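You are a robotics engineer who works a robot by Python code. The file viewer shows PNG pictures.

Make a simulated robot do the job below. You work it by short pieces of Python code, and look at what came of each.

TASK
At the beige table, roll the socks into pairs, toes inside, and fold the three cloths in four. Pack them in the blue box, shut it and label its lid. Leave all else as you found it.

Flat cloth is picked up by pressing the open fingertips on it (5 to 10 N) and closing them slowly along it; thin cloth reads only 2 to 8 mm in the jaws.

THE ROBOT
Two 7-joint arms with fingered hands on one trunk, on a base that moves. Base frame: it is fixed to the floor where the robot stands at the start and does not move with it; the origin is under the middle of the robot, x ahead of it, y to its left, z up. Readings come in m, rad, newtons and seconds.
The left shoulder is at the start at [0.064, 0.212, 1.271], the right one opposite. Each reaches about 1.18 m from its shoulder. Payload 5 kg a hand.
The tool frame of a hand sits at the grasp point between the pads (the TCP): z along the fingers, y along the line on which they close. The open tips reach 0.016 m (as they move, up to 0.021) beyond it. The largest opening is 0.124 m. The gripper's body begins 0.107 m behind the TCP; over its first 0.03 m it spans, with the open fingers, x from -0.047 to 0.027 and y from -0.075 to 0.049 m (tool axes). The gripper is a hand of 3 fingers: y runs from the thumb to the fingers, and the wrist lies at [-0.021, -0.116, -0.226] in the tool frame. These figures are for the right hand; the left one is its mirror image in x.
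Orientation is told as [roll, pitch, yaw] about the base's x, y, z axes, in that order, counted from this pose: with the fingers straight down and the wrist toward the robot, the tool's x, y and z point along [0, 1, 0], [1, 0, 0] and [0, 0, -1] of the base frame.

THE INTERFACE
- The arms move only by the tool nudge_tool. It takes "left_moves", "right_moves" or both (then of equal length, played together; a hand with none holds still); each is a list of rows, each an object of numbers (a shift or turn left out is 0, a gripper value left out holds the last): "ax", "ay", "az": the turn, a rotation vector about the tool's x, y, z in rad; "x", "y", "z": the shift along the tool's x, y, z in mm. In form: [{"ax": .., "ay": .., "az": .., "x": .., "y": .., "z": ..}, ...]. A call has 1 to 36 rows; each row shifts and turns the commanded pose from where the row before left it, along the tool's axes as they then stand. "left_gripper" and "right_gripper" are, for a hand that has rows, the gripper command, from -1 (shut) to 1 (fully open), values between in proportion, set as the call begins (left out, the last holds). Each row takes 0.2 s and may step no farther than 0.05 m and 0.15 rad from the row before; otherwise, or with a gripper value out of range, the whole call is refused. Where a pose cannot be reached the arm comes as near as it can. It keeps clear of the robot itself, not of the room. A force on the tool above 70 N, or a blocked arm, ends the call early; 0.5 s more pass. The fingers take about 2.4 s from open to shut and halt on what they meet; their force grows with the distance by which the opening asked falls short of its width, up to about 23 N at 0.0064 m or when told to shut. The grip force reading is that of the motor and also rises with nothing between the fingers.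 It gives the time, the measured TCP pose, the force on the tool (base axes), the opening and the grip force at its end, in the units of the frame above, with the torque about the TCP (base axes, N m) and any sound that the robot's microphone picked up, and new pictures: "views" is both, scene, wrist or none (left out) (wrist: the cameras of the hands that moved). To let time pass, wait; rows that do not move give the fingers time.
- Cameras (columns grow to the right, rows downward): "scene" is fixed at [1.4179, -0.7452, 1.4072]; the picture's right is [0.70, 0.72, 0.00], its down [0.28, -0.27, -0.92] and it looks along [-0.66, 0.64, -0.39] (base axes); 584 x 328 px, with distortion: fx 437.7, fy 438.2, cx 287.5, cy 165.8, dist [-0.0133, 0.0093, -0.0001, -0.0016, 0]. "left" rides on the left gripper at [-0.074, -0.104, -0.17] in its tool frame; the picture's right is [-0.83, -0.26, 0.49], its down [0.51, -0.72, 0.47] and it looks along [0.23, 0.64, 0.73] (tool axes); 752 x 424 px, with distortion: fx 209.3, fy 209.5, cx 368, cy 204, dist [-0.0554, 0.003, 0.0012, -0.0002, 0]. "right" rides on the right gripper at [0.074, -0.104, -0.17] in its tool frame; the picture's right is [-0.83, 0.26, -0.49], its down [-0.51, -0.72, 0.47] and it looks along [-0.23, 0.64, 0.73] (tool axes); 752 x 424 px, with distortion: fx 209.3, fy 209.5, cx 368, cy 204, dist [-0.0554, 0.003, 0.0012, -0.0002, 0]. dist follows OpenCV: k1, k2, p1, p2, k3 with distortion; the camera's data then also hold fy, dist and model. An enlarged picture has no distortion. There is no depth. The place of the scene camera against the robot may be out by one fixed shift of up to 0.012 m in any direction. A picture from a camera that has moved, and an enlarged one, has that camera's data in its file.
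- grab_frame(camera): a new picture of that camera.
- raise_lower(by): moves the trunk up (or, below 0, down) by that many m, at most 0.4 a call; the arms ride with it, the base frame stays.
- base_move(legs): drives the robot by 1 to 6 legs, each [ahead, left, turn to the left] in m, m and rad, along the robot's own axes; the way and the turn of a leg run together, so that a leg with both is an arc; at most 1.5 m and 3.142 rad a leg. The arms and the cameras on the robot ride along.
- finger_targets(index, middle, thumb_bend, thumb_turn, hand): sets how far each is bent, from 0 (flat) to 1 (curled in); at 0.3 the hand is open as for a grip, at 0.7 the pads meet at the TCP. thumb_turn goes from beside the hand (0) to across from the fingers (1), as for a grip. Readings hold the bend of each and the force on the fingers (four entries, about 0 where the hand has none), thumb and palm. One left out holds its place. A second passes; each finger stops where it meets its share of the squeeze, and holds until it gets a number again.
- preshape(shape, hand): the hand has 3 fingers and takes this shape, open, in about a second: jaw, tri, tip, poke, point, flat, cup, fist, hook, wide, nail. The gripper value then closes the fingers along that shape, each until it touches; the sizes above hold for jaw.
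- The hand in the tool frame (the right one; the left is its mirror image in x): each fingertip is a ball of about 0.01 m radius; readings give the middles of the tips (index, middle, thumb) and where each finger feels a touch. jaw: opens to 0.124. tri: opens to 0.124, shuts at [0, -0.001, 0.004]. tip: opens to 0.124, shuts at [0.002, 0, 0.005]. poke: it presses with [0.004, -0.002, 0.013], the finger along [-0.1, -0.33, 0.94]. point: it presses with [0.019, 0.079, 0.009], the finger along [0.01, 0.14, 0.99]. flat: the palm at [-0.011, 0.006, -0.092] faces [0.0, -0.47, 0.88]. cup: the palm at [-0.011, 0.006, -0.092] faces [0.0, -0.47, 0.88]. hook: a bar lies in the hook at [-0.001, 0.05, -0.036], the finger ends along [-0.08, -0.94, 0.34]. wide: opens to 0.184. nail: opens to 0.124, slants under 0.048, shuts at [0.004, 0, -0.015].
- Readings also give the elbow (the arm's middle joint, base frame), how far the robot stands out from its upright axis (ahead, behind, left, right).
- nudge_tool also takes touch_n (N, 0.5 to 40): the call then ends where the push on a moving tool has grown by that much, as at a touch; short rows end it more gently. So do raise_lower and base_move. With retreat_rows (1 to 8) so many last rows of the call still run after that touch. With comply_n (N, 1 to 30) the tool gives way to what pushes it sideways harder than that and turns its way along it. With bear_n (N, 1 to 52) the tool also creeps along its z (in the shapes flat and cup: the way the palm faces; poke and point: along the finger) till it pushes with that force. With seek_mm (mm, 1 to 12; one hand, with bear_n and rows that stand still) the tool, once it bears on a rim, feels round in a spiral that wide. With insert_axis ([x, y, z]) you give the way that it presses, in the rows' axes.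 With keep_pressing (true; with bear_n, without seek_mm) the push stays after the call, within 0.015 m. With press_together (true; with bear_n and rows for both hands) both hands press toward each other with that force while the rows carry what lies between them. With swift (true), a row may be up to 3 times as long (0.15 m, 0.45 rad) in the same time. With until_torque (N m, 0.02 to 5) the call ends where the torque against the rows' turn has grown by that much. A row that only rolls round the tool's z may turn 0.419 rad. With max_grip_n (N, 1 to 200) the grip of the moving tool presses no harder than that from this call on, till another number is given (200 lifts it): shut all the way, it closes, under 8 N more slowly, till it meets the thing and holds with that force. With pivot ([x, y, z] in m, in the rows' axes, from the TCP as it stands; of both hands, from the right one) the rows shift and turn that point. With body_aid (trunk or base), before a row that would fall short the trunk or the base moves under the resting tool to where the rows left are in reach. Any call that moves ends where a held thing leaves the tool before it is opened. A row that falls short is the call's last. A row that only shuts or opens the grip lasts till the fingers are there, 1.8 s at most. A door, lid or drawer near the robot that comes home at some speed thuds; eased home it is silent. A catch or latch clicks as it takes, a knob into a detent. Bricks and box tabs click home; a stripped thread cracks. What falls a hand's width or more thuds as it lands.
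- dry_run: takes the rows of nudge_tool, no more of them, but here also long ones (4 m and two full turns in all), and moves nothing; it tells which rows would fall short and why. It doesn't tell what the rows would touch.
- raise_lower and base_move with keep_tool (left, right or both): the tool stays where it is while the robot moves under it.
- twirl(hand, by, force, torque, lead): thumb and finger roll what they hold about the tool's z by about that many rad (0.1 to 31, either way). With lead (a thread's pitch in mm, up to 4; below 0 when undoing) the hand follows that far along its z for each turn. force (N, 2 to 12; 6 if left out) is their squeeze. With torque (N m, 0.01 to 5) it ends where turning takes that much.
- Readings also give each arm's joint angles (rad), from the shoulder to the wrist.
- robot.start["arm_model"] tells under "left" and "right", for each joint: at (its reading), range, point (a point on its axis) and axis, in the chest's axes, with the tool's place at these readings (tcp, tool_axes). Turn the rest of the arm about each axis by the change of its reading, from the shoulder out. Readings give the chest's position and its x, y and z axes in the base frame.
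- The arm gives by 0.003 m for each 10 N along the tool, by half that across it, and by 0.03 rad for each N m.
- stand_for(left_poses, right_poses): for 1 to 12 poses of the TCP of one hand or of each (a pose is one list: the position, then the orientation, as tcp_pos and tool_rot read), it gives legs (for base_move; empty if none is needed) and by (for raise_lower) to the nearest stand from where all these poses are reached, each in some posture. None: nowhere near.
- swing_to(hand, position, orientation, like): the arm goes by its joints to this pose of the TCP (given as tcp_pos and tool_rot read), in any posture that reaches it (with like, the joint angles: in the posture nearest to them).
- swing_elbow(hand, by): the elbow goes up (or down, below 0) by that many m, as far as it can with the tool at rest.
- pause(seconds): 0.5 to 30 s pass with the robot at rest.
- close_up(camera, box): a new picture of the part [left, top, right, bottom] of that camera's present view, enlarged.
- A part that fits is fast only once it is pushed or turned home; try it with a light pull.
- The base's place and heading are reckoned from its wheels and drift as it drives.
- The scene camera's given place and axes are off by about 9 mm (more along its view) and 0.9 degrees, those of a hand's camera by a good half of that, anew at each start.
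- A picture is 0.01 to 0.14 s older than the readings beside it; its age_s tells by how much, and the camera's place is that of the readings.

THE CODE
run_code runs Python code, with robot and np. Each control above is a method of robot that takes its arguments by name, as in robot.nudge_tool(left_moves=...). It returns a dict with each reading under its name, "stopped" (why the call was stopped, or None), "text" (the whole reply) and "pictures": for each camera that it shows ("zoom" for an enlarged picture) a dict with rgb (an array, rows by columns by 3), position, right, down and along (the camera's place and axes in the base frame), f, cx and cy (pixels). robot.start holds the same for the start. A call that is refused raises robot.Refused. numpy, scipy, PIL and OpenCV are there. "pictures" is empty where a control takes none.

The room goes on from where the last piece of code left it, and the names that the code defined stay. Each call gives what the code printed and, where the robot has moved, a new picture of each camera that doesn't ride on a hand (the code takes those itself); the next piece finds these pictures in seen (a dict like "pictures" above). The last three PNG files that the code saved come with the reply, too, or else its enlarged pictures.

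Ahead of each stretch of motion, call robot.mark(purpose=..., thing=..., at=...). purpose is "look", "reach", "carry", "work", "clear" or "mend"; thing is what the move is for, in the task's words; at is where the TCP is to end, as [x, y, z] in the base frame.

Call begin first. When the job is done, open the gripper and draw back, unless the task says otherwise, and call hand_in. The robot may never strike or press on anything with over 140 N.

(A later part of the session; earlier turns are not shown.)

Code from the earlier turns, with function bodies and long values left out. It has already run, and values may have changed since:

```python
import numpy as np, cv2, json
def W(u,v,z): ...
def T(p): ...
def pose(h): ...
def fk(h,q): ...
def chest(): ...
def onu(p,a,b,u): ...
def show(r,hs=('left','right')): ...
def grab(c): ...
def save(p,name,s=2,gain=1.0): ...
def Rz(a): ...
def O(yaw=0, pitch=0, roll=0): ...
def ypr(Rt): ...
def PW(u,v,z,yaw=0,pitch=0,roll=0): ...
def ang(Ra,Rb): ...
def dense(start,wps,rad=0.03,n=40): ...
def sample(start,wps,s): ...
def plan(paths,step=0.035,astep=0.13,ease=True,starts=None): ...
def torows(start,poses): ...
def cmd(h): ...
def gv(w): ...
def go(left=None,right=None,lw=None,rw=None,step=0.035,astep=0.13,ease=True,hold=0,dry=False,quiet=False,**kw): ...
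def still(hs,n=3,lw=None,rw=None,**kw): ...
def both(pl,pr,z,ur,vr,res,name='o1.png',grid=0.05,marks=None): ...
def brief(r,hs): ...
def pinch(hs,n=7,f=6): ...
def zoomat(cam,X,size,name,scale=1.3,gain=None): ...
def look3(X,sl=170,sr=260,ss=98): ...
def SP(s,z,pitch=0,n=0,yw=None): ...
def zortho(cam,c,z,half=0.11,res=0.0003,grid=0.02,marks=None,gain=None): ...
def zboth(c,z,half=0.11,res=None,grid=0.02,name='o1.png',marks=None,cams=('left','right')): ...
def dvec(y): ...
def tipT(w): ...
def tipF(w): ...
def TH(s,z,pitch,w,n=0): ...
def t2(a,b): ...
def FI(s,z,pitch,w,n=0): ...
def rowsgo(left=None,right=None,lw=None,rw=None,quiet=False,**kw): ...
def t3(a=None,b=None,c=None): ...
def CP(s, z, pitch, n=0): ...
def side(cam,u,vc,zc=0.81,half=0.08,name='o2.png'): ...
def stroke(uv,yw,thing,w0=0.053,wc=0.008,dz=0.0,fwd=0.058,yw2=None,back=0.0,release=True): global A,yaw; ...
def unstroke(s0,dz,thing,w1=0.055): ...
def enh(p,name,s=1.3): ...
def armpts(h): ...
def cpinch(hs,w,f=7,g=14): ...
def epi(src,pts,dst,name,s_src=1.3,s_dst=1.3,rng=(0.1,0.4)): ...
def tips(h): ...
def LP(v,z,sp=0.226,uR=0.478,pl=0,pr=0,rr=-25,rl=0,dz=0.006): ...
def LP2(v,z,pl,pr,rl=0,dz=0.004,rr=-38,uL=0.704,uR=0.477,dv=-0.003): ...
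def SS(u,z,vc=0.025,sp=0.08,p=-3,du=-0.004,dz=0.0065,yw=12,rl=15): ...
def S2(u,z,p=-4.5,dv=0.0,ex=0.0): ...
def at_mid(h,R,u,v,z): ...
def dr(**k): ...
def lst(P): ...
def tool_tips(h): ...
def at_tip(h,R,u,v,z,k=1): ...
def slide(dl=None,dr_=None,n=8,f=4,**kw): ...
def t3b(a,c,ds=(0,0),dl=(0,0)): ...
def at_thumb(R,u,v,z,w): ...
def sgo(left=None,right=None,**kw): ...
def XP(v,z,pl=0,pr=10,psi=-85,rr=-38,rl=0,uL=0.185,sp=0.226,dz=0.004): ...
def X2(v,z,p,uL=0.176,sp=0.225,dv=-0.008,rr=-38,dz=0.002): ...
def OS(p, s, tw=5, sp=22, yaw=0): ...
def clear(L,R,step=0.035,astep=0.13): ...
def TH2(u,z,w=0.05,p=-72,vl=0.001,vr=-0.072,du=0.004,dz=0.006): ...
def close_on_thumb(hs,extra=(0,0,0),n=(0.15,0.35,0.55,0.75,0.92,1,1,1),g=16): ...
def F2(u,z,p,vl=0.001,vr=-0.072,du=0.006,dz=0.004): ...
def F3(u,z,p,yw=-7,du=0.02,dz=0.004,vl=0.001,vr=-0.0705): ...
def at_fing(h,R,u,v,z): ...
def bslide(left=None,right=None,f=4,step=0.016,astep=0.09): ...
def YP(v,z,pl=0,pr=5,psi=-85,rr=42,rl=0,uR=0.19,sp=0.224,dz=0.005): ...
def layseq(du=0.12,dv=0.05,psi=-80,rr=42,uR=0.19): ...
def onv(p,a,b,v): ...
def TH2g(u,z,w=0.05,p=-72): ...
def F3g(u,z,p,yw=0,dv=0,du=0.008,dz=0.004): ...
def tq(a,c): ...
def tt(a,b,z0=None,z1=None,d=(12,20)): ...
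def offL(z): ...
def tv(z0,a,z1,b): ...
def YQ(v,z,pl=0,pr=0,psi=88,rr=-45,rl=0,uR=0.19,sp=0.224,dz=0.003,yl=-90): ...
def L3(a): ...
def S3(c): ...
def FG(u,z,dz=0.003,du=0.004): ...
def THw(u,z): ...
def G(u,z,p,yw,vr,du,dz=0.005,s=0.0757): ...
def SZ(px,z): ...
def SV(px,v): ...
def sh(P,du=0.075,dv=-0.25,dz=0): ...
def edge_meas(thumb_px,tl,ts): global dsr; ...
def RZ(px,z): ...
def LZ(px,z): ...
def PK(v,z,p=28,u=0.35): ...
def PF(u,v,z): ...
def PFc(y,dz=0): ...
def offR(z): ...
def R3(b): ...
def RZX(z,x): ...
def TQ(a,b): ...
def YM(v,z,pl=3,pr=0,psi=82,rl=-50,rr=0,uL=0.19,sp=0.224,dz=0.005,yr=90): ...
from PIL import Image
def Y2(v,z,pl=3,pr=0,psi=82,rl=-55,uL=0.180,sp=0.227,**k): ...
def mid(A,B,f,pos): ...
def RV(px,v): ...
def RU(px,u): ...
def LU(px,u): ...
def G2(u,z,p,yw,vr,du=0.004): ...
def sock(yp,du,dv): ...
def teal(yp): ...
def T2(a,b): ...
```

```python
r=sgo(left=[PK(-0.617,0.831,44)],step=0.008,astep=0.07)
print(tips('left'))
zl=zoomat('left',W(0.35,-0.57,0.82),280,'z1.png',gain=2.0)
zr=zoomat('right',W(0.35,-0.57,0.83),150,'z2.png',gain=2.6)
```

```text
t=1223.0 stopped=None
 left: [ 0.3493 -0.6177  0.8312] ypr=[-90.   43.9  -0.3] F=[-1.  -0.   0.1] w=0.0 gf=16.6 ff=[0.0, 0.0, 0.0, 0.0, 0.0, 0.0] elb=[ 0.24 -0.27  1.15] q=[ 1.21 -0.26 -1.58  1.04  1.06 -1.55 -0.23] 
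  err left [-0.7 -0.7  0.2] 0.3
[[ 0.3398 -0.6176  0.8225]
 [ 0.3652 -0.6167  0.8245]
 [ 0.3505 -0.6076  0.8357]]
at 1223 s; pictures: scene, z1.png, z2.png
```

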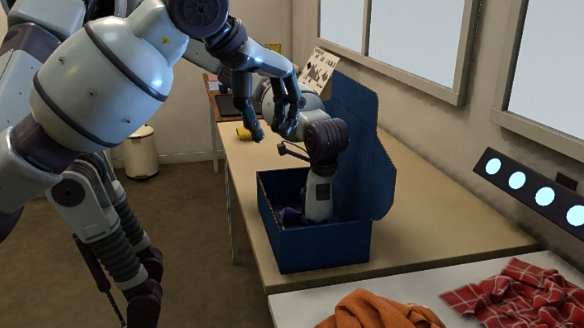

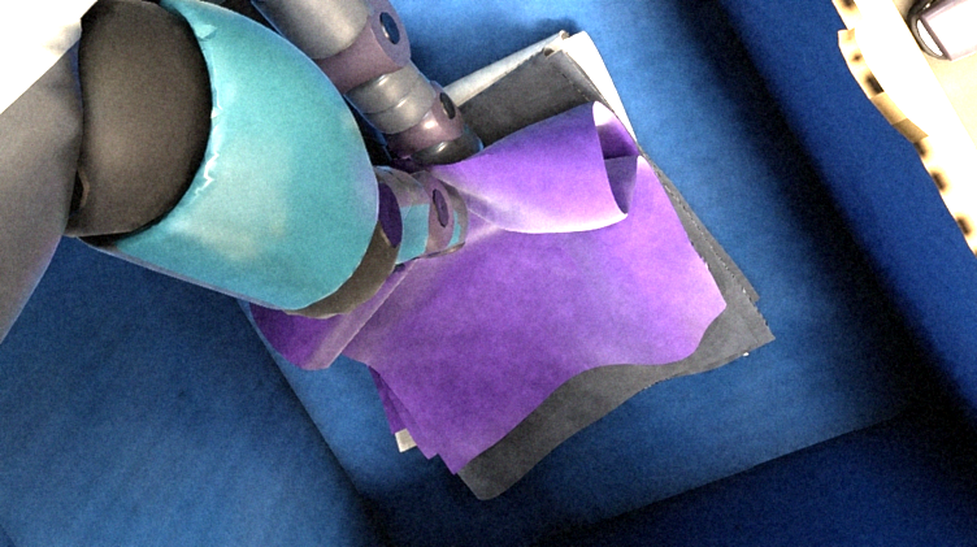

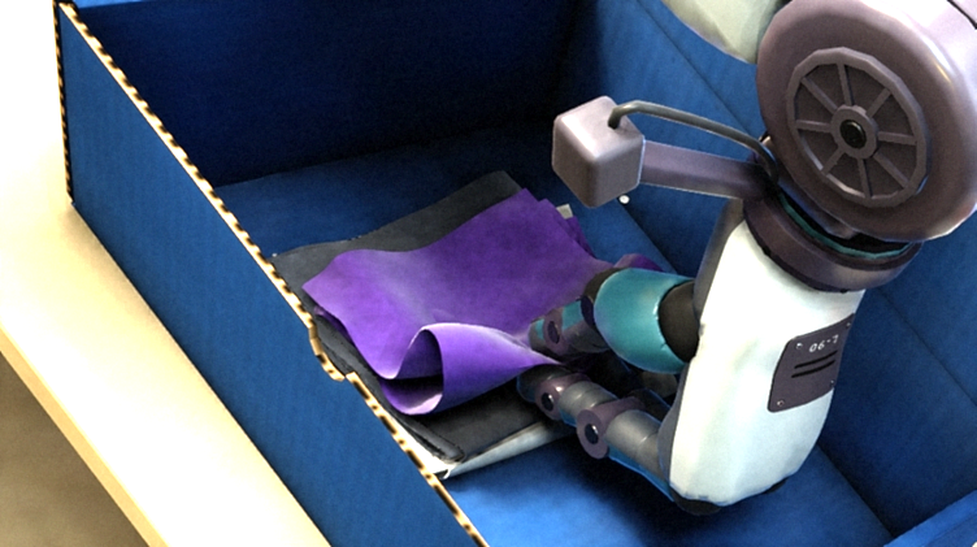

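```python
robot.mark(purpose='clear',thing='purple cloth',at=list(W(0.35,-0.665,0.838)))
P=[PK(-0.618,0.832,43),PK(-0.621,0.835,41),PK(-0.625,0.838,39),PK(-0.629,0.839,37),PK(-0.632,0.839,36)]
r=rowsgo(left=P,lw=0.036)
print(tips('left'))
zl=zoomat('left',W(0.35,-0.58,0.82),280,'z1.png',gain=2.0)
zr=zoomat('right',W(0.35,-0.58,0.83),150,'z2.png',gain=2.6)
```

```text
t=1224.5 stopped=None
 left: [ 0.35   -0.632   0.8388] ypr=[-90.3  36.4   0.1] F=[-1.   0.2  0.2] w=0.0348 gf=0.0 ff=[0.1, 0.0, 0.0, 0.0, 0.0, 0.1] elb=[ 0.25 -0.25  1.14] q=[ 1.2  -0.21 -1.53  1.13  1.05 -1.47 -0.22] 
[[ 0.3418 -0.6506  0.8191]
 [ 0.3659 -0.6511  0.8176]
 [ 0.3494 -0.6069  0.8532]]
at 1225 s; pictures: scene, z1.png, z2.png
```

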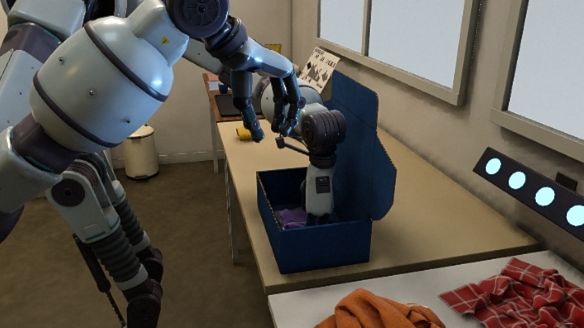

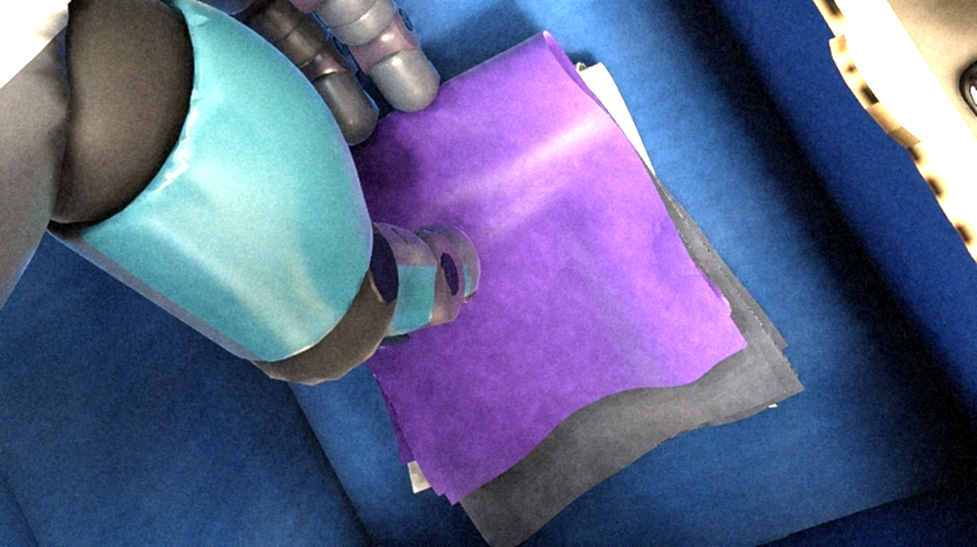

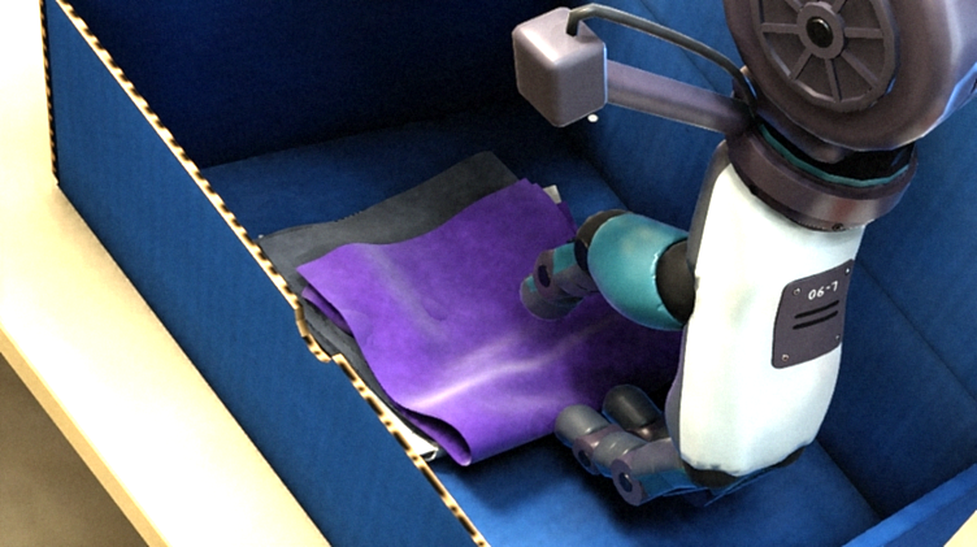

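```python
robot.mark(purpose='reach',thing='sock pair',at=list(W(0.31,0.175,0.81)))
r=sgo(left=[PK(-0.64,0.865,30),PK(-0.63,0.93,18),PW(0.335,-0.585,0.985,-88,6,0)],step=[0.018,0.028,0.03])
Image.fromarray(np.hstack([zortho('left',(0.355,-0.64),0.80,0.17,0.00046,gain=2.0),zortho('right',(0.355,-0.64),0.795,0.17,0.00046,gain=2.0)])).save('o1.png')
zl=zoomat('left',W(0.35,-0.66,0.84),330,'z1.png',gain=2.0)
zr=zoomat('right',W(0.35,-0.64,0.83),220,'z2.png',gain=2.4)
```

```text
t=1226.9 stopped=None
 left: [ 0.3345 -0.584   0.9851] ypr=[-88.1   5.5   0.2] F=[-0.5  0.2 -0.2] w=0.0348 gf=0.0 ff=[0.0, 0.0, 0.0, 0.0, 0.1, 0.1] elb=[ 0.28 -0.06  1.17] q=[ 1.27  0.21 -1.4   1.74  1.18 -1.16 -0.07] 
  err left [-0.5  1.   0.1] 0.6
at 1227 s; pictures: scene, o1.png, z1.png, z2.png
```

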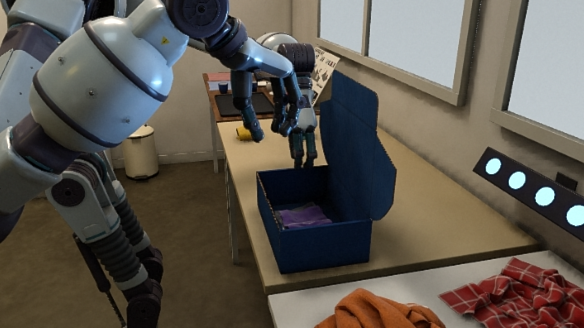

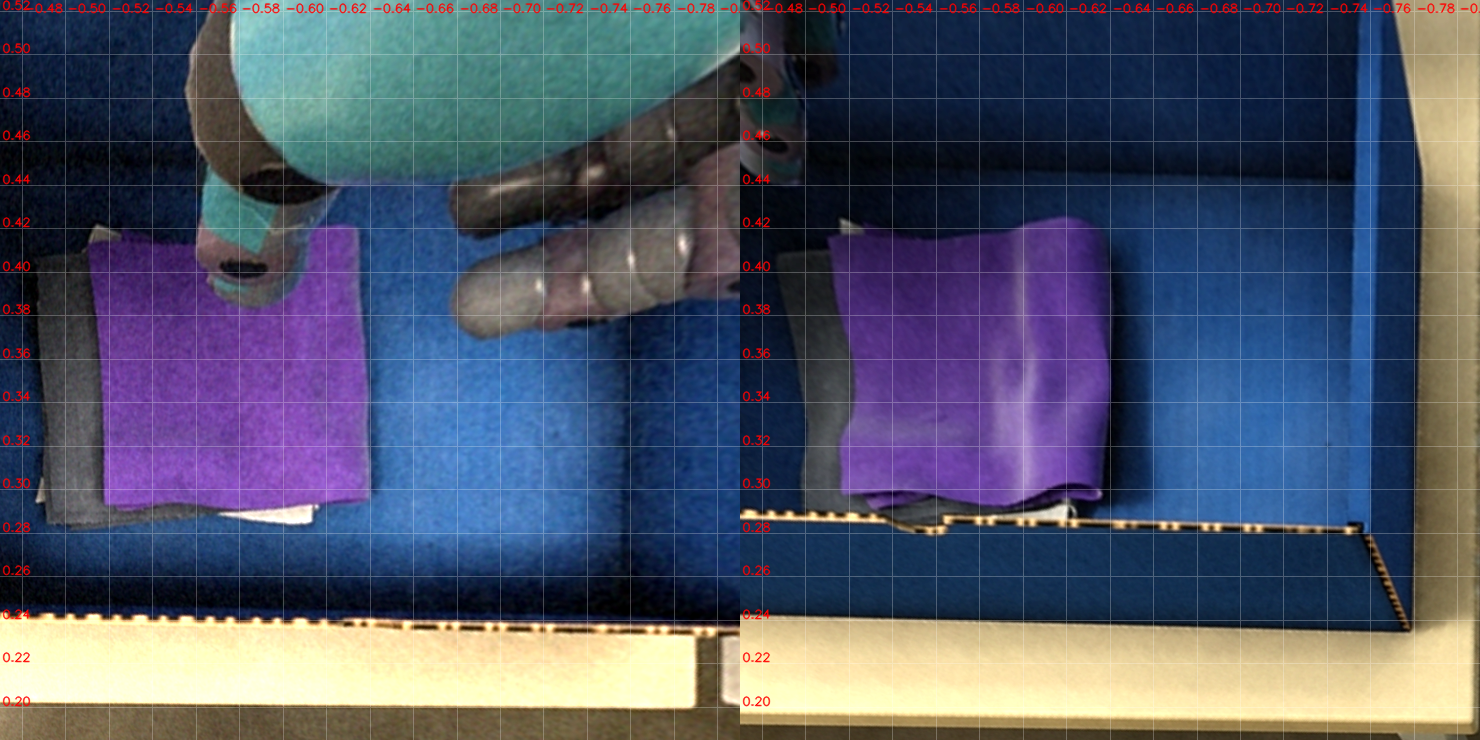

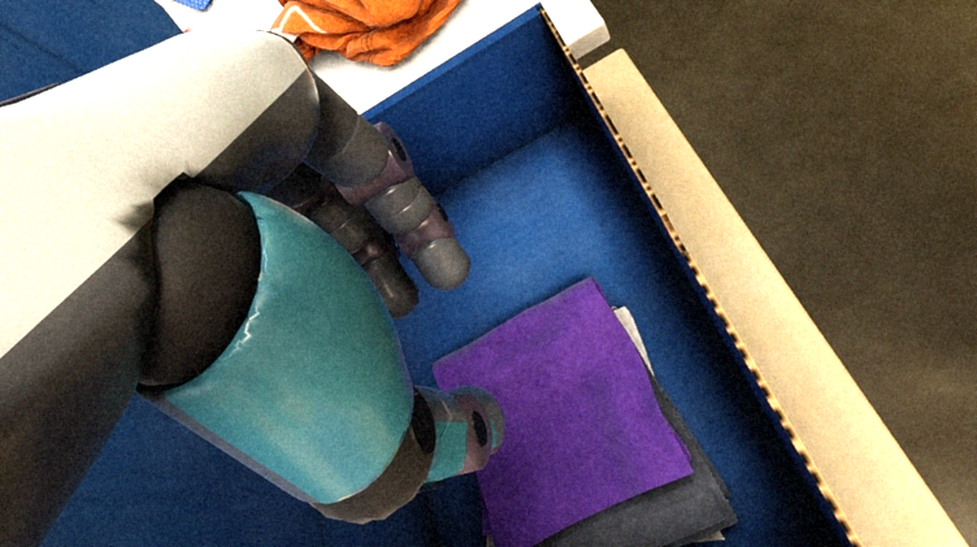

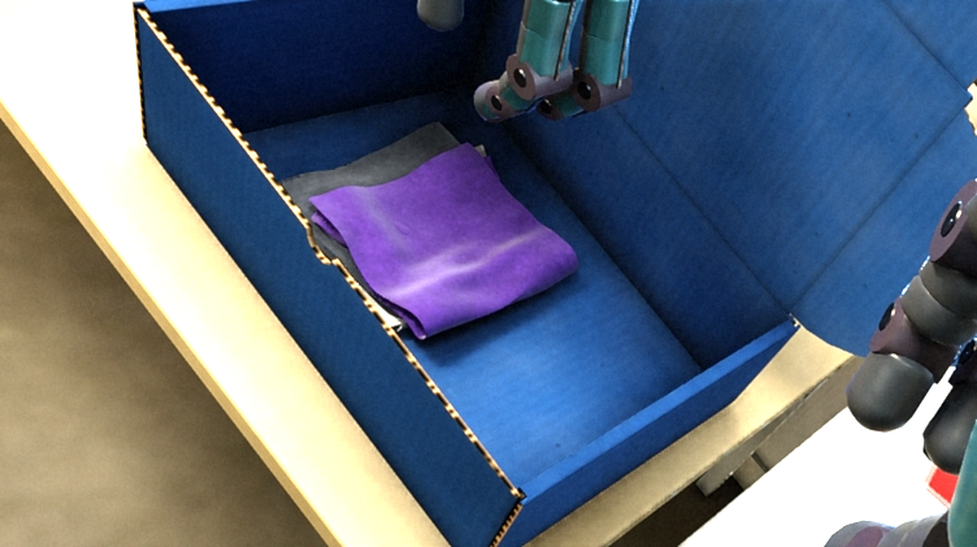

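```python
Lp=[PW(0.32,-0.40,1.01,-80,0,0),PW(0.33,-0.15,1.0,-78,0,0),PW(0.41,0.10,0.955,-85,0,0)]
r=sgo(left=Lp,lw=0.11,step=0.045)
Image.fromarray(zortho('left',(0.43,0.15),0.81,0.2,0.0004,gain=1.1)).save('o1.png')
zl=zoomat('left',W(0.42,0.16,0.81),420,'z1.png',gain=1.1)
zs=zoomat('scene',W(0.43,0.16,0.80),110,'z3.png',1.7,gain=1.1)
```

```text
t=1230.8 stopped=None
 left: [0.4076 0.1006 0.9569] ypr=[-84.6   0.2  -0.2] F=[-0.4 -0.  -0.3] w=0.1136 gf=0.0 ff=[0.0, 0.0, 0.0, 0.0, 0.0, 0.0] elb=[-0.    0.33  1.27] q=[ 1.05  1.25 -1.13  1.61  2.   -1.17 -1.34] 
  err left [-2.4  0.6  1.9] 0.5
at 1231 s; pictures: scene, o1.png, z1.png, z3.png
```

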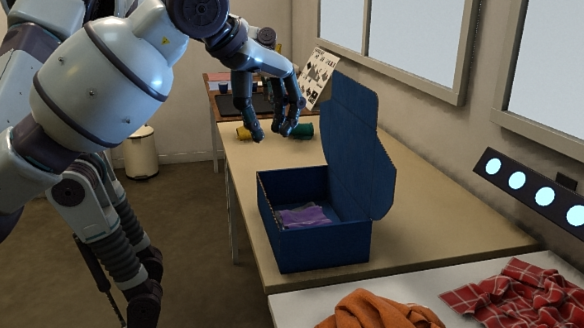

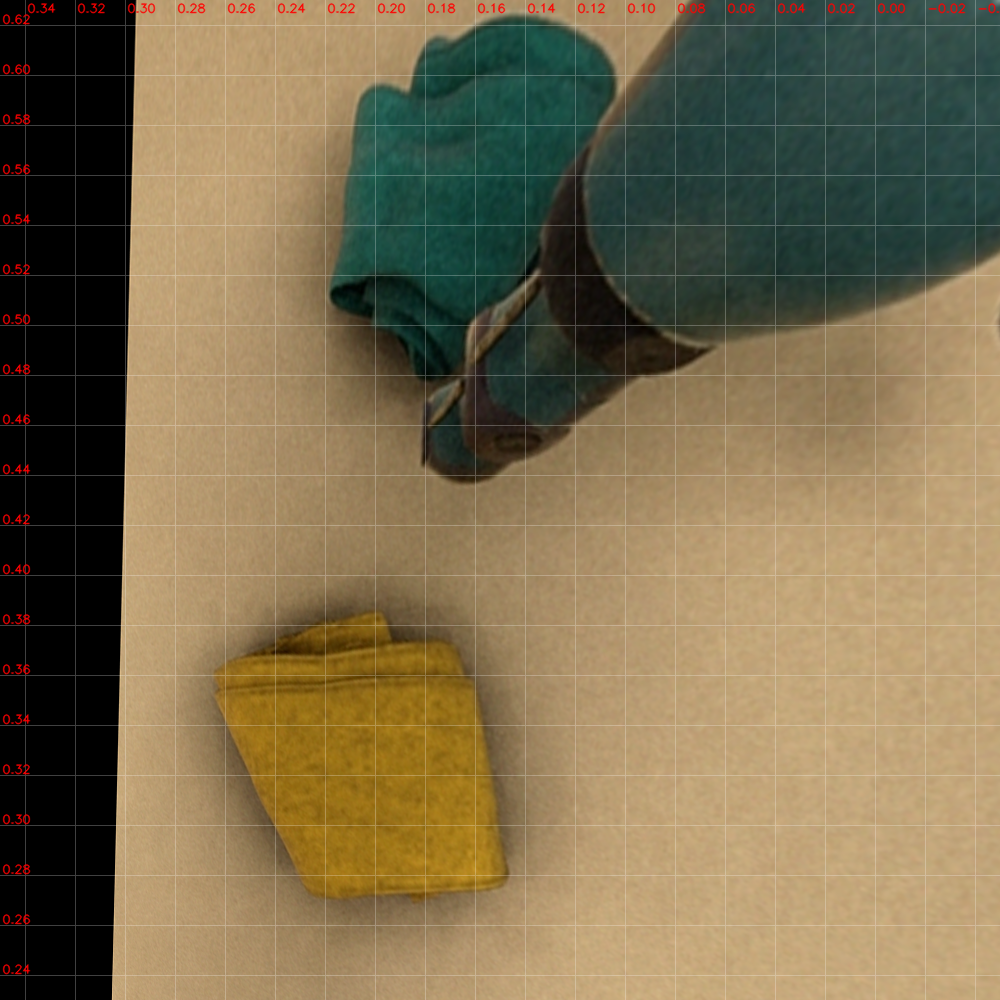

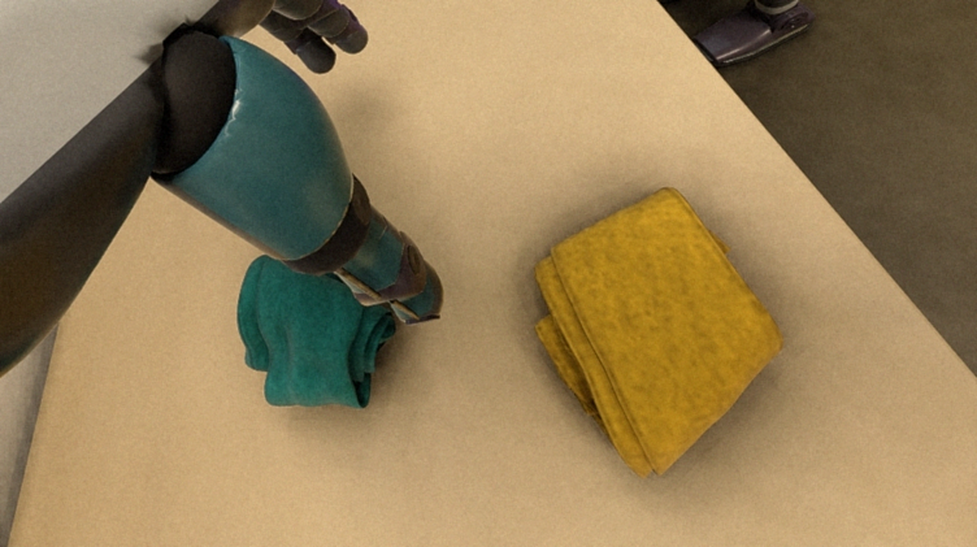

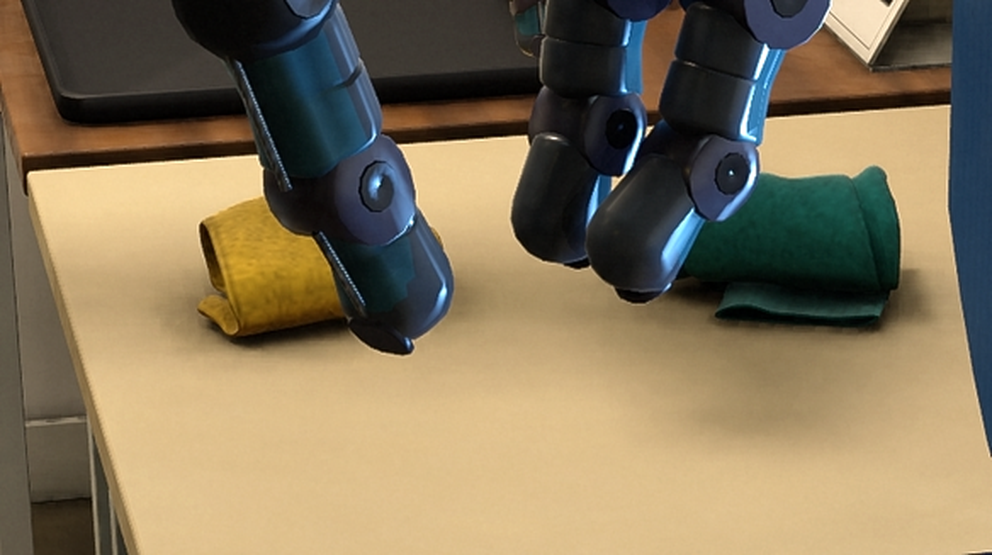

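```python
robot.mark(purpose='reach',thing='yellow sock pair',at=list(W(0.32,0.202,0.808)))
r=sgo(left=[PW(0.335,0.19,0.90,-78,0,0),PW(0.32,0.202,0.86,-76,0,0)],lw=0.124,step=0.03)
print(tips('left'))
Image.fromarray(zortho('left',(0.32,0.20),0.808,0.11,0.0003,gain=1.2)).save('o1.png')
zl=zoomat('left',W(0.32,0.2,0.81),420,'z1.png',gain=1.2)
zs=zoomat('scene',W(0.32,0.2,0.81),70,'z3.png',1.7,gain=1.1)
```

```text
t=1232.7 stopped=None
 left: [0.3205 0.202  0.8595] ypr=[-76.3   0.    0.1] F=[-0.3  0.2 -0.3] w=0.1169 gf=0.1 ff=[0.0, 0.0, 0.1, 0.1, 0.0, 0.0] elb=[-0.08  0.35  1.3 ] q=[ 0.8   1.41 -1.15  1.57  2.17 -0.95 -1.57] 
  err left [ 0.5  0.  -0.5] 0.3
[[0.3291 0.1313 0.8553]
 [0.3531 0.1357 0.855 ]
 [0.3038 0.2729 0.8575]]
at 1236 s; pictures: scene, o1.png, z1.png, z3.png
```

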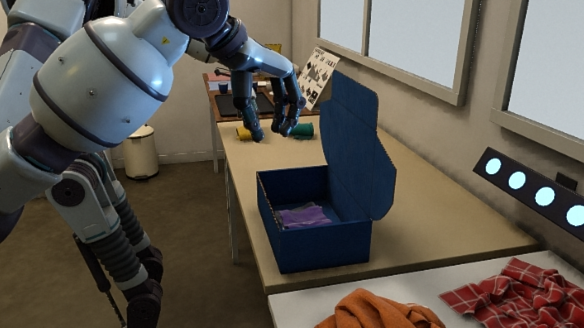

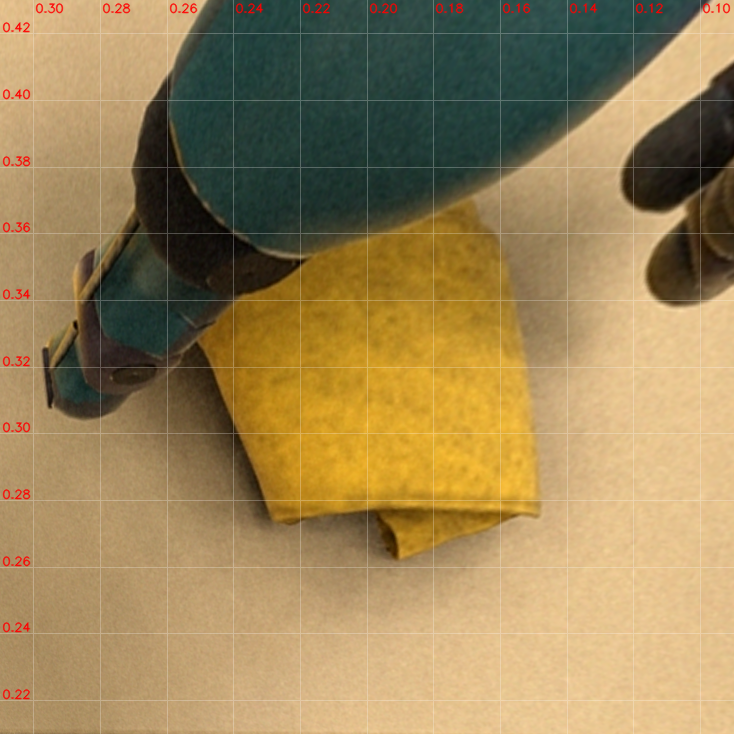

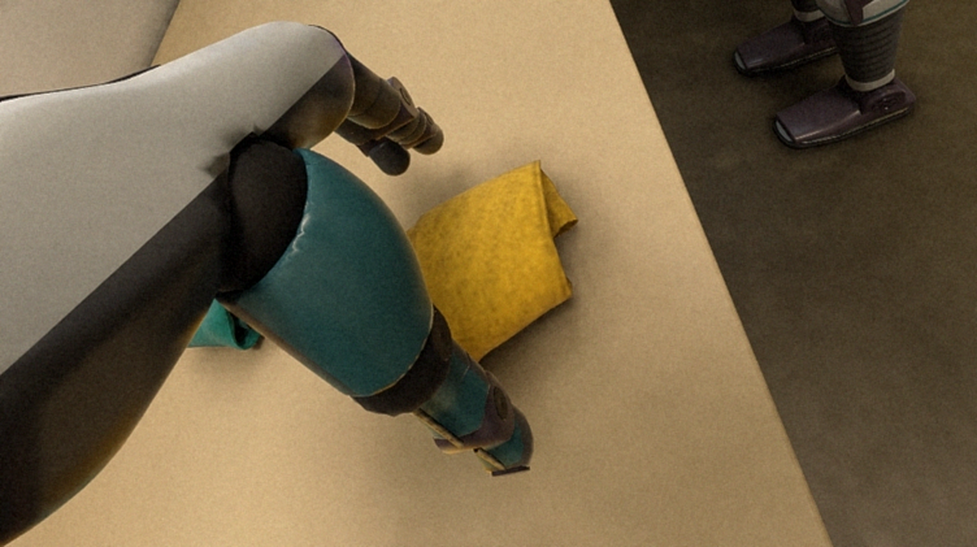

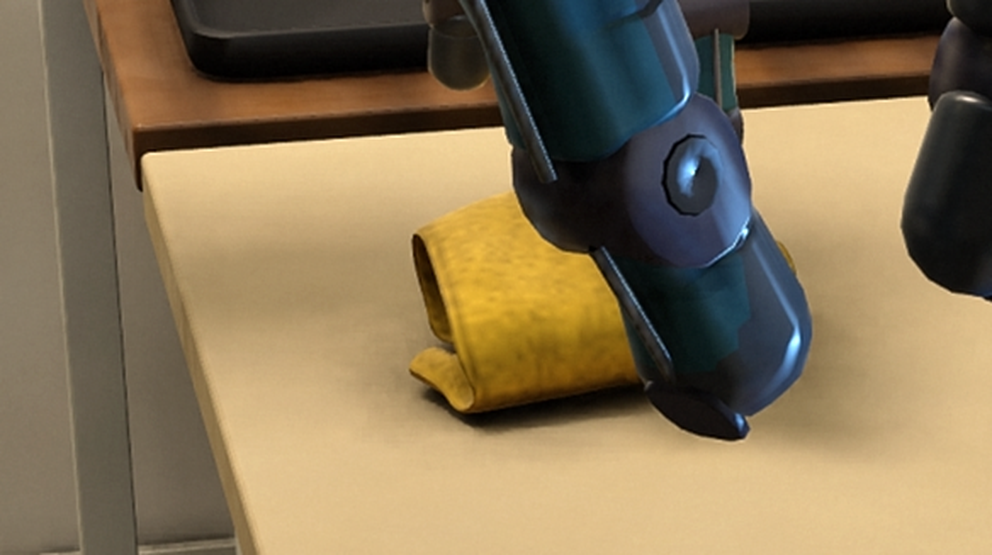

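```python
r=sgo(left=[PW(0.319,0.201,0.8075,-76,0,0)],step=0.018)
robot.mark(purpose='work',thing='yellow sock pair',at=list(W(0.319,0.201,0.8075)))
still(['left'],7,lw=0.042,max_grip_n=5)
print(tips('left'))
zl=zoomat('left',W(0.32,0.2,0.81),300,'z1.png',gain=1.3)
zs=zoomat('scene',W(0.32,0.2,0.82),70,'z3.png',1.7,gain=1.1)
```

```text
t=1239.2 stopped=None
 left: [0.3191 0.2018 0.8073] ypr=[-75.8   0.    0. ] F=[-0.3  0.1  0. ] w=0.1169 gf=0.1 ff=[0.0, 0.1, 0.0, 0.0, 0.0, 0.0] elb=[-0.06  0.34  1.27] q=[ 0.79  1.35 -1.21  1.49  2.2  -0.9  -1.64] 
  err left [ 0.1  0.8 -0.2] 0.2
t=1241.9 stopped=None
 left: [0.319  0.2016 0.8078] ypr=[-75.8   0.    0. ] F=[-0.4 -0.   0.4] w=0.0392 gf=1.4 ff=[0.0, 0.1, 0.0, 0.0, 0.0, 0.0] elb=[-0.06  0.34  1.27] q=[ 0.79  1.35 -1.21  1.5   2.2  -0.9  -1.64] 
[[0.3182 0.1734 0.8033]
 [0.3411 0.1768 0.8023]
 [0.3119 0.2305 0.8052]]
at 1242 s; pictures: scene, z1.png, z3.png
```

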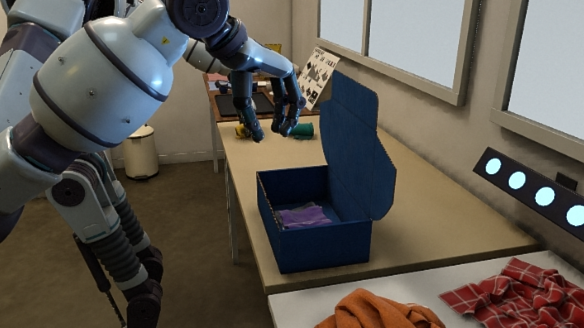

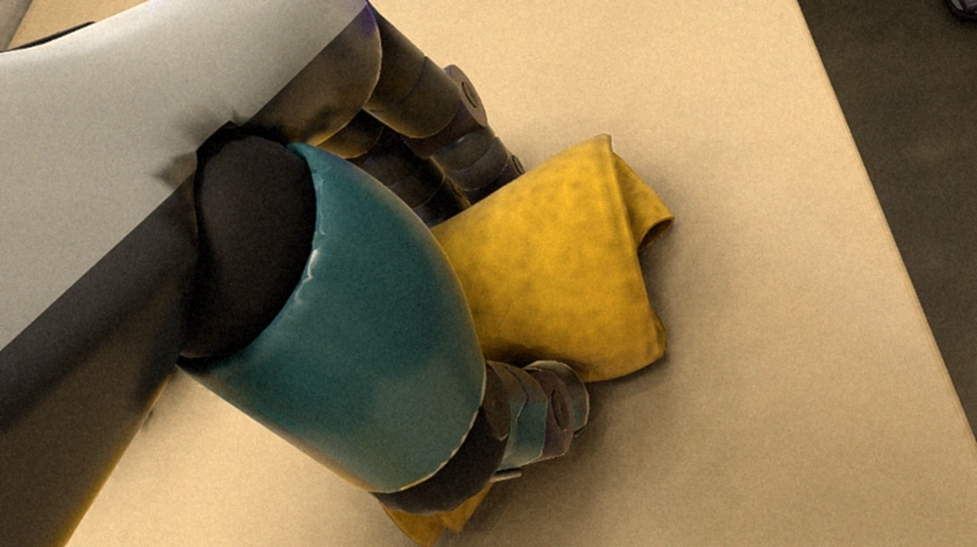

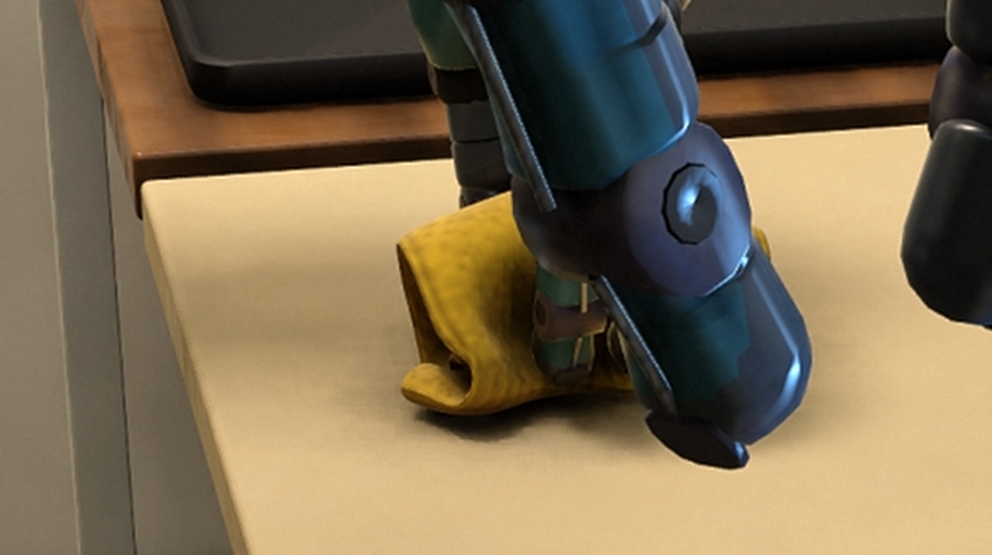

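```python
still(['left'],3,lw=0.032,max_grip_n=5)
robot.mark(purpose='carry',thing='yellow sock pair',at=list(W(0.355,-0.70,0.815)))
r=sgo(left=[PW(0.319,0.198,0.84,-76,0,0),PW(0.319,0.17,0.91,-78,0,0)],step=[0.014,0.025])
zl=zoomat('left',W(0.32,0.17,0.9),300,'z1.png',gain=1.3)
zs=zoomat('scene',W(0.32,0.17,0.88),80,'z3.png',1.7,gain=1.2)
zr=zoomat('right',W(0.32,0.17,0.89),70,'z2.png',gain=1.2)
```

```text
t=1243.1 stopped=None
 left: [0.319  0.2017 0.8078] ypr=[-75.8   0.    0. ] F=[-0.4  0.2  0.4] w=0.034 gf=4.8 ff=[0.0, 0.0, 0.0, 0.0, 0.0, 0.0] elb=[-0.06  0.34  1.27] q=[ 0.79  1.35 -1.21  1.5   2.2  -0.9  -1.64] 
t=1245.1 stopped=None
 left: [0.3188 0.1699 0.9099] ypr=[-77.9   0.1  -0.3] F=[-0.6  0.5 -0.4] w=0.0281 gf=0.8 ff=[0.0, 0.1, 0.0, 0.0, 0.0, 0.0] elb=[-0.08  0.35  1.32] q=[ 0.86  1.45 -1.14  1.69  2.13 -0.98 -1.46] 
  err left [-0.2 -0.1 -0.1] 0.3
at 1245 s; pictures: scene, z1.png, z3.png, z2.png
```

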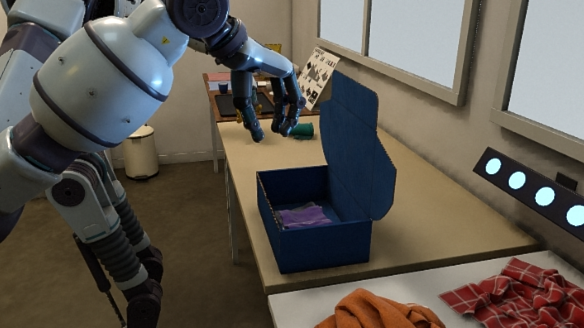

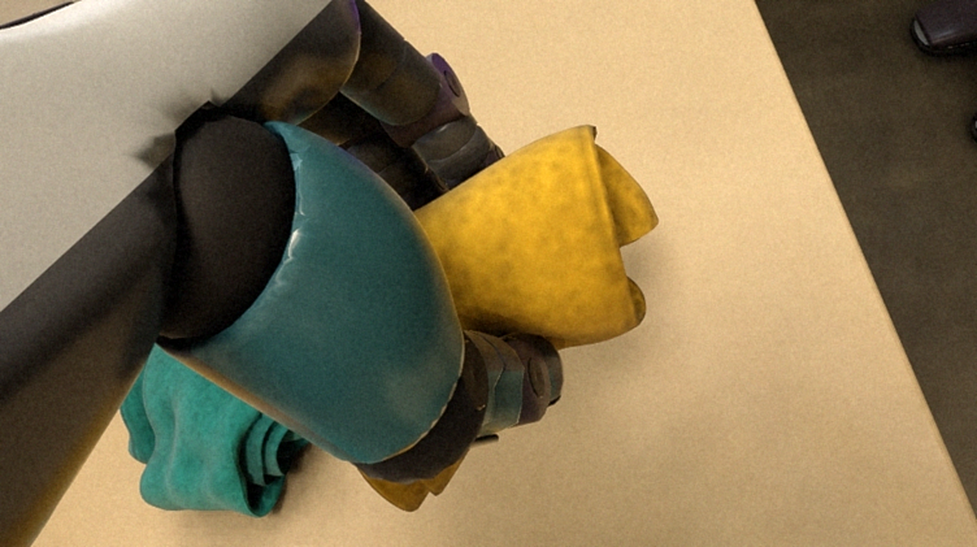

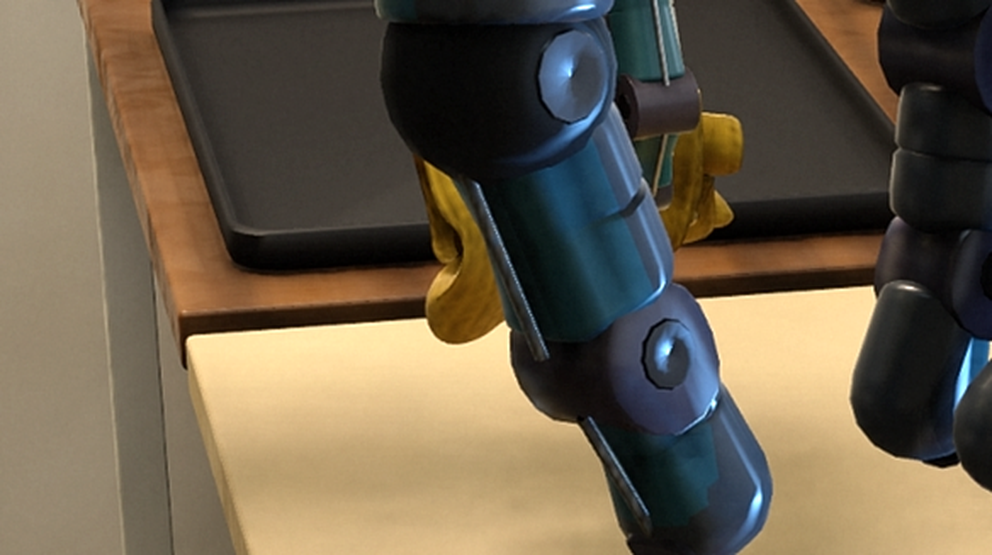

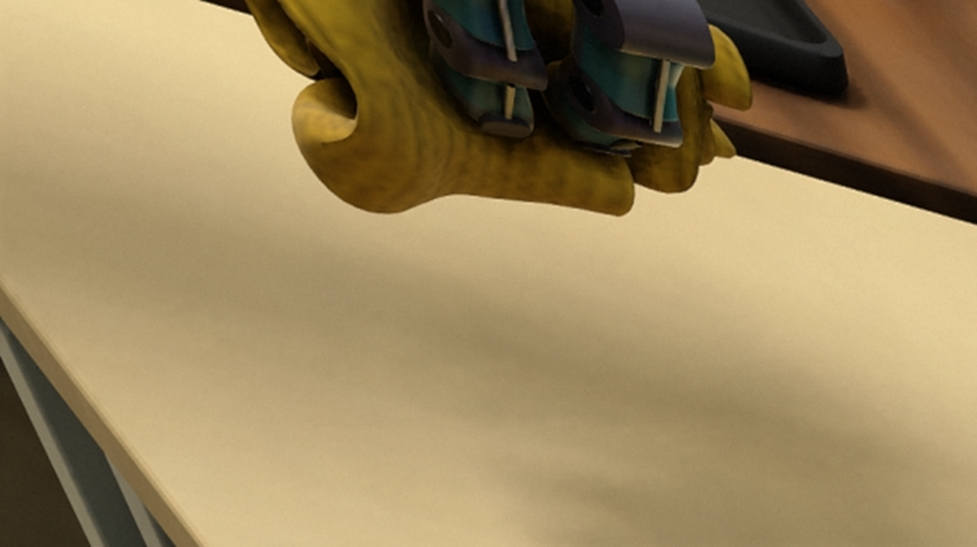

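```python
Lp=[PW(0.315,0.0,0.99,-65,0,0),PW(0.315,-0.35,1.0,-35,0,0),PW(0.335,-0.62,0.985,-6,0,0),PW(0.343,-0.688,0.94,0,0,0),PW(0.343,-0.69,0.875,0,0,0)]
print(dr(left=Lp+[PW(0.343,-0.69,0.81,0,0,0)]))
r=sgo(left=Lp,lw=0.026,max_grip_n=3,step=[0.035,0.042,0.04,0.025,0.02])
zl=zoomat('left',W(0.345,-0.69,0.84),400,'z1.png',gain=1.8)
zr=zoomat('right',W(0.345,-0.69,0.85),200,'z2.png',gain=2.2)
zs=zoomat('scene',W(0.36,-0.68,0.86),130,'z3.png',1.7,gain=2.0)
```

```text
31 rows: every row is in reach
t=1251.5 stopped=None
 left: [ 0.341  -0.6907  0.8773] ypr=[-0.2 -0.3 -0.2] F=[ 0.1 -0.   0. ] w=0.0237 gf=0.6 ff=[0.1, 0.0, 0.0, 0.0, 0.1, 0.0] elb=[ 0.23 -0.23  1.1 ] q=[ 1.11 -0.15 -1.58  1.5   0.31 -1.64  1.61] 
  err left [-2.  -0.7  2.3] 0.4
at 1252 s; pictures: scene, z1.png, z2.png, z3.png
```

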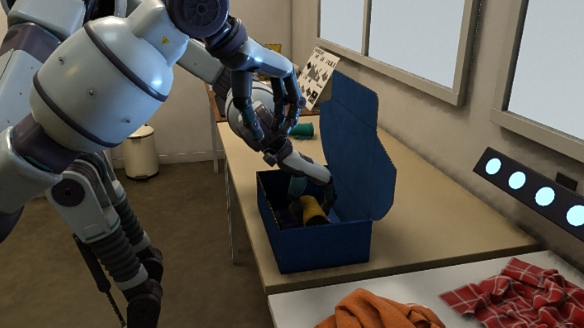

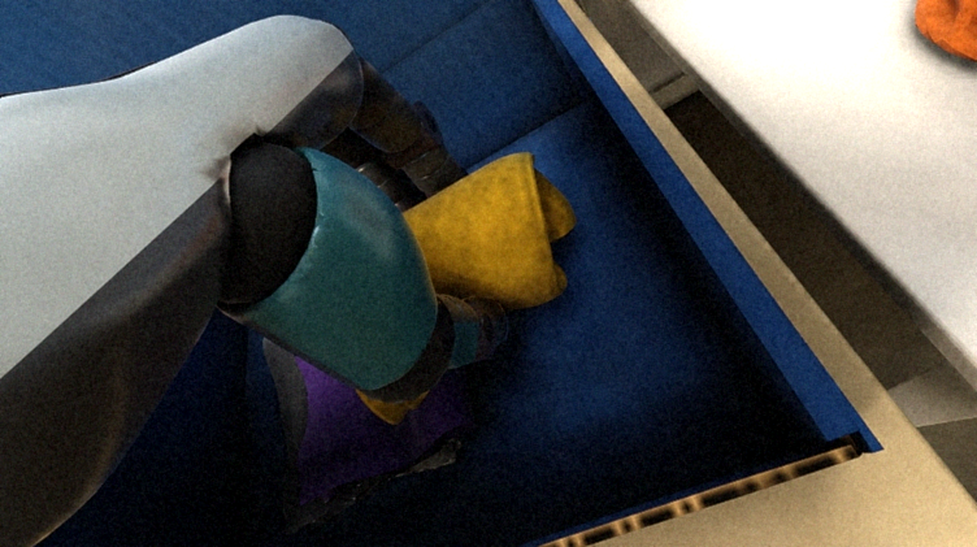

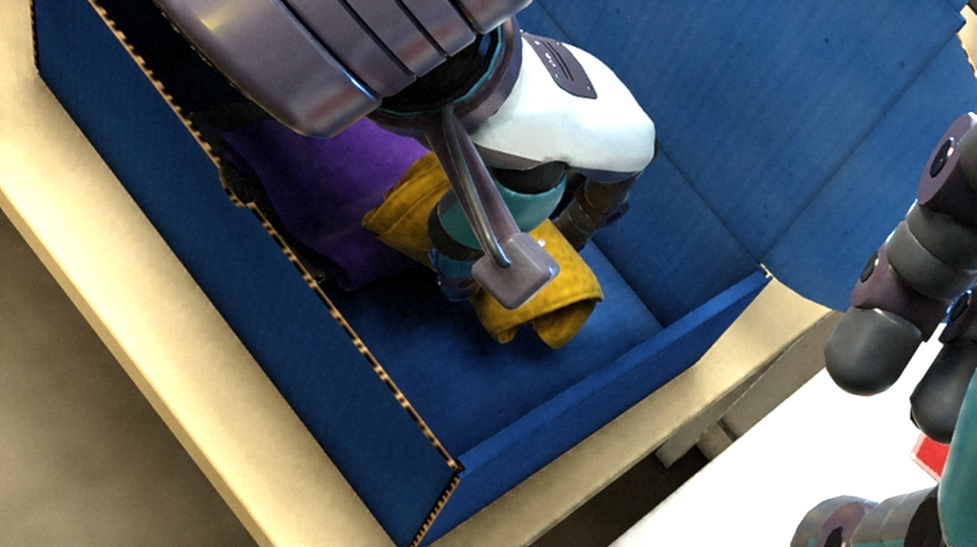

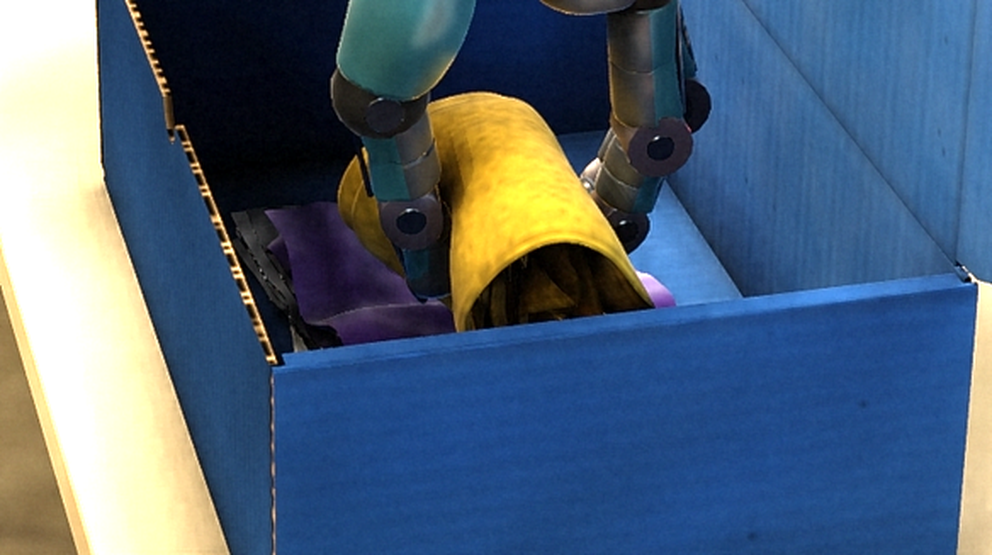

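```python
print('inner top',LZ((835,435),0.896),LZ((560,45),0.896),'outer',LZ((882,450),0.896),LZ((580,30),0.896))
print('front wall',LZ((560,545),0.896),LZ((850,452),0.896),'floor back',LZ((590,100),0.7875),LZ((480,163),0.7875))
print('roll end',T2((575,215),(556,347)),T2((565,285),(503,342)),T2((531,154),(602,297)),'other end',T2((393,423),(363,222)))
```

```text
inner top [ 0.2392 -0.7774  0.896 ] [ 0.4061 -0.7775  0.896 ] outer [ 0.2339 -0.7838  0.896 ] [ 0.4073 -0.7885  0.896 ]
front wall [ 0.2378 -0.7033  0.896 ] [ 0.2354 -0.7779  0.896 ] floor back [ 0.4624 -0.783   0.7875] [ 0.4658 -0.6906  0.7875]
roll end (array([ 0.3482, -0.7423,  0.8403]), array([0.0068, 0.0068])) (array([ 0.3541, -0.7088,  0.7746]), array([0.0011, 0.0011])) (array([ 0.3336, -0.7496,  0.9216]), array([0.0045, 0.0045])) other end (array([ 0.2905, -0.641 ,  0.8698]), array([0.004, 0.004]))
at 1252 s; pictures: none, as the robot has not moved
```

```python
r=sgo(left=[PW(0.346,-0.699,0.835,0,0,0),PW(0.347,-0.699,0.813,0,0,0)],step=[0.016,0.011])
robot.mark(purpose='clear',thing='yellow sock pair',at=list(W(0.345,-0.69,0.95)))
still(['left'],6,lw=0.104)
print(tips('left'))
zl=zoomat('left',W(0.345,-0.69,0.81),400,'z1.png',gain=1.8)
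zr=zoomat('right',W(0.345,-0.69,0.82),170,'z2.png',gain=2.2)
```

```text
t=1254.0 stopped=None
 left: [ 0.3468 -0.6977  0.8125] ypr=[-0.2  0.2 -0.1] F=[ 0.3 -0.3  1.5] w=0.0237 gf=0.3 ff=[0.1, 0.1, 0.0, 0.0, 0.0, 0.1] elb=[ 0.21 -0.24  1.09] q=[ 1.06 -0.17 -1.63  1.37  0.28 -1.53  1.62] 
  err left [-0.2  1.3 -0.5] 0.3
t=1256.2 stopped=None
 left: [ 0.3469 -0.6977  0.8122] ypr=[-0.1  0.2 -0.1] F=[ 0.5 -0.2  0.4] w=0.1032 gf=0.0 ff=[0.0, 0.0, 0.0, 0.0, 0.0, 0.0] elb=[ 0.21 -0.24  1.09] q=[ 1.06 -0.17 -1.63  1.37  0.28 -1.53  1.62] 
[[ 0.4079 -0.7066  0.8072]
 [ 0.4084 -0.6813  0.8066]
 [ 0.2843 -0.6974  0.809 ]]
at 1256 s; pictures: scene, z1.png, z2.png
```

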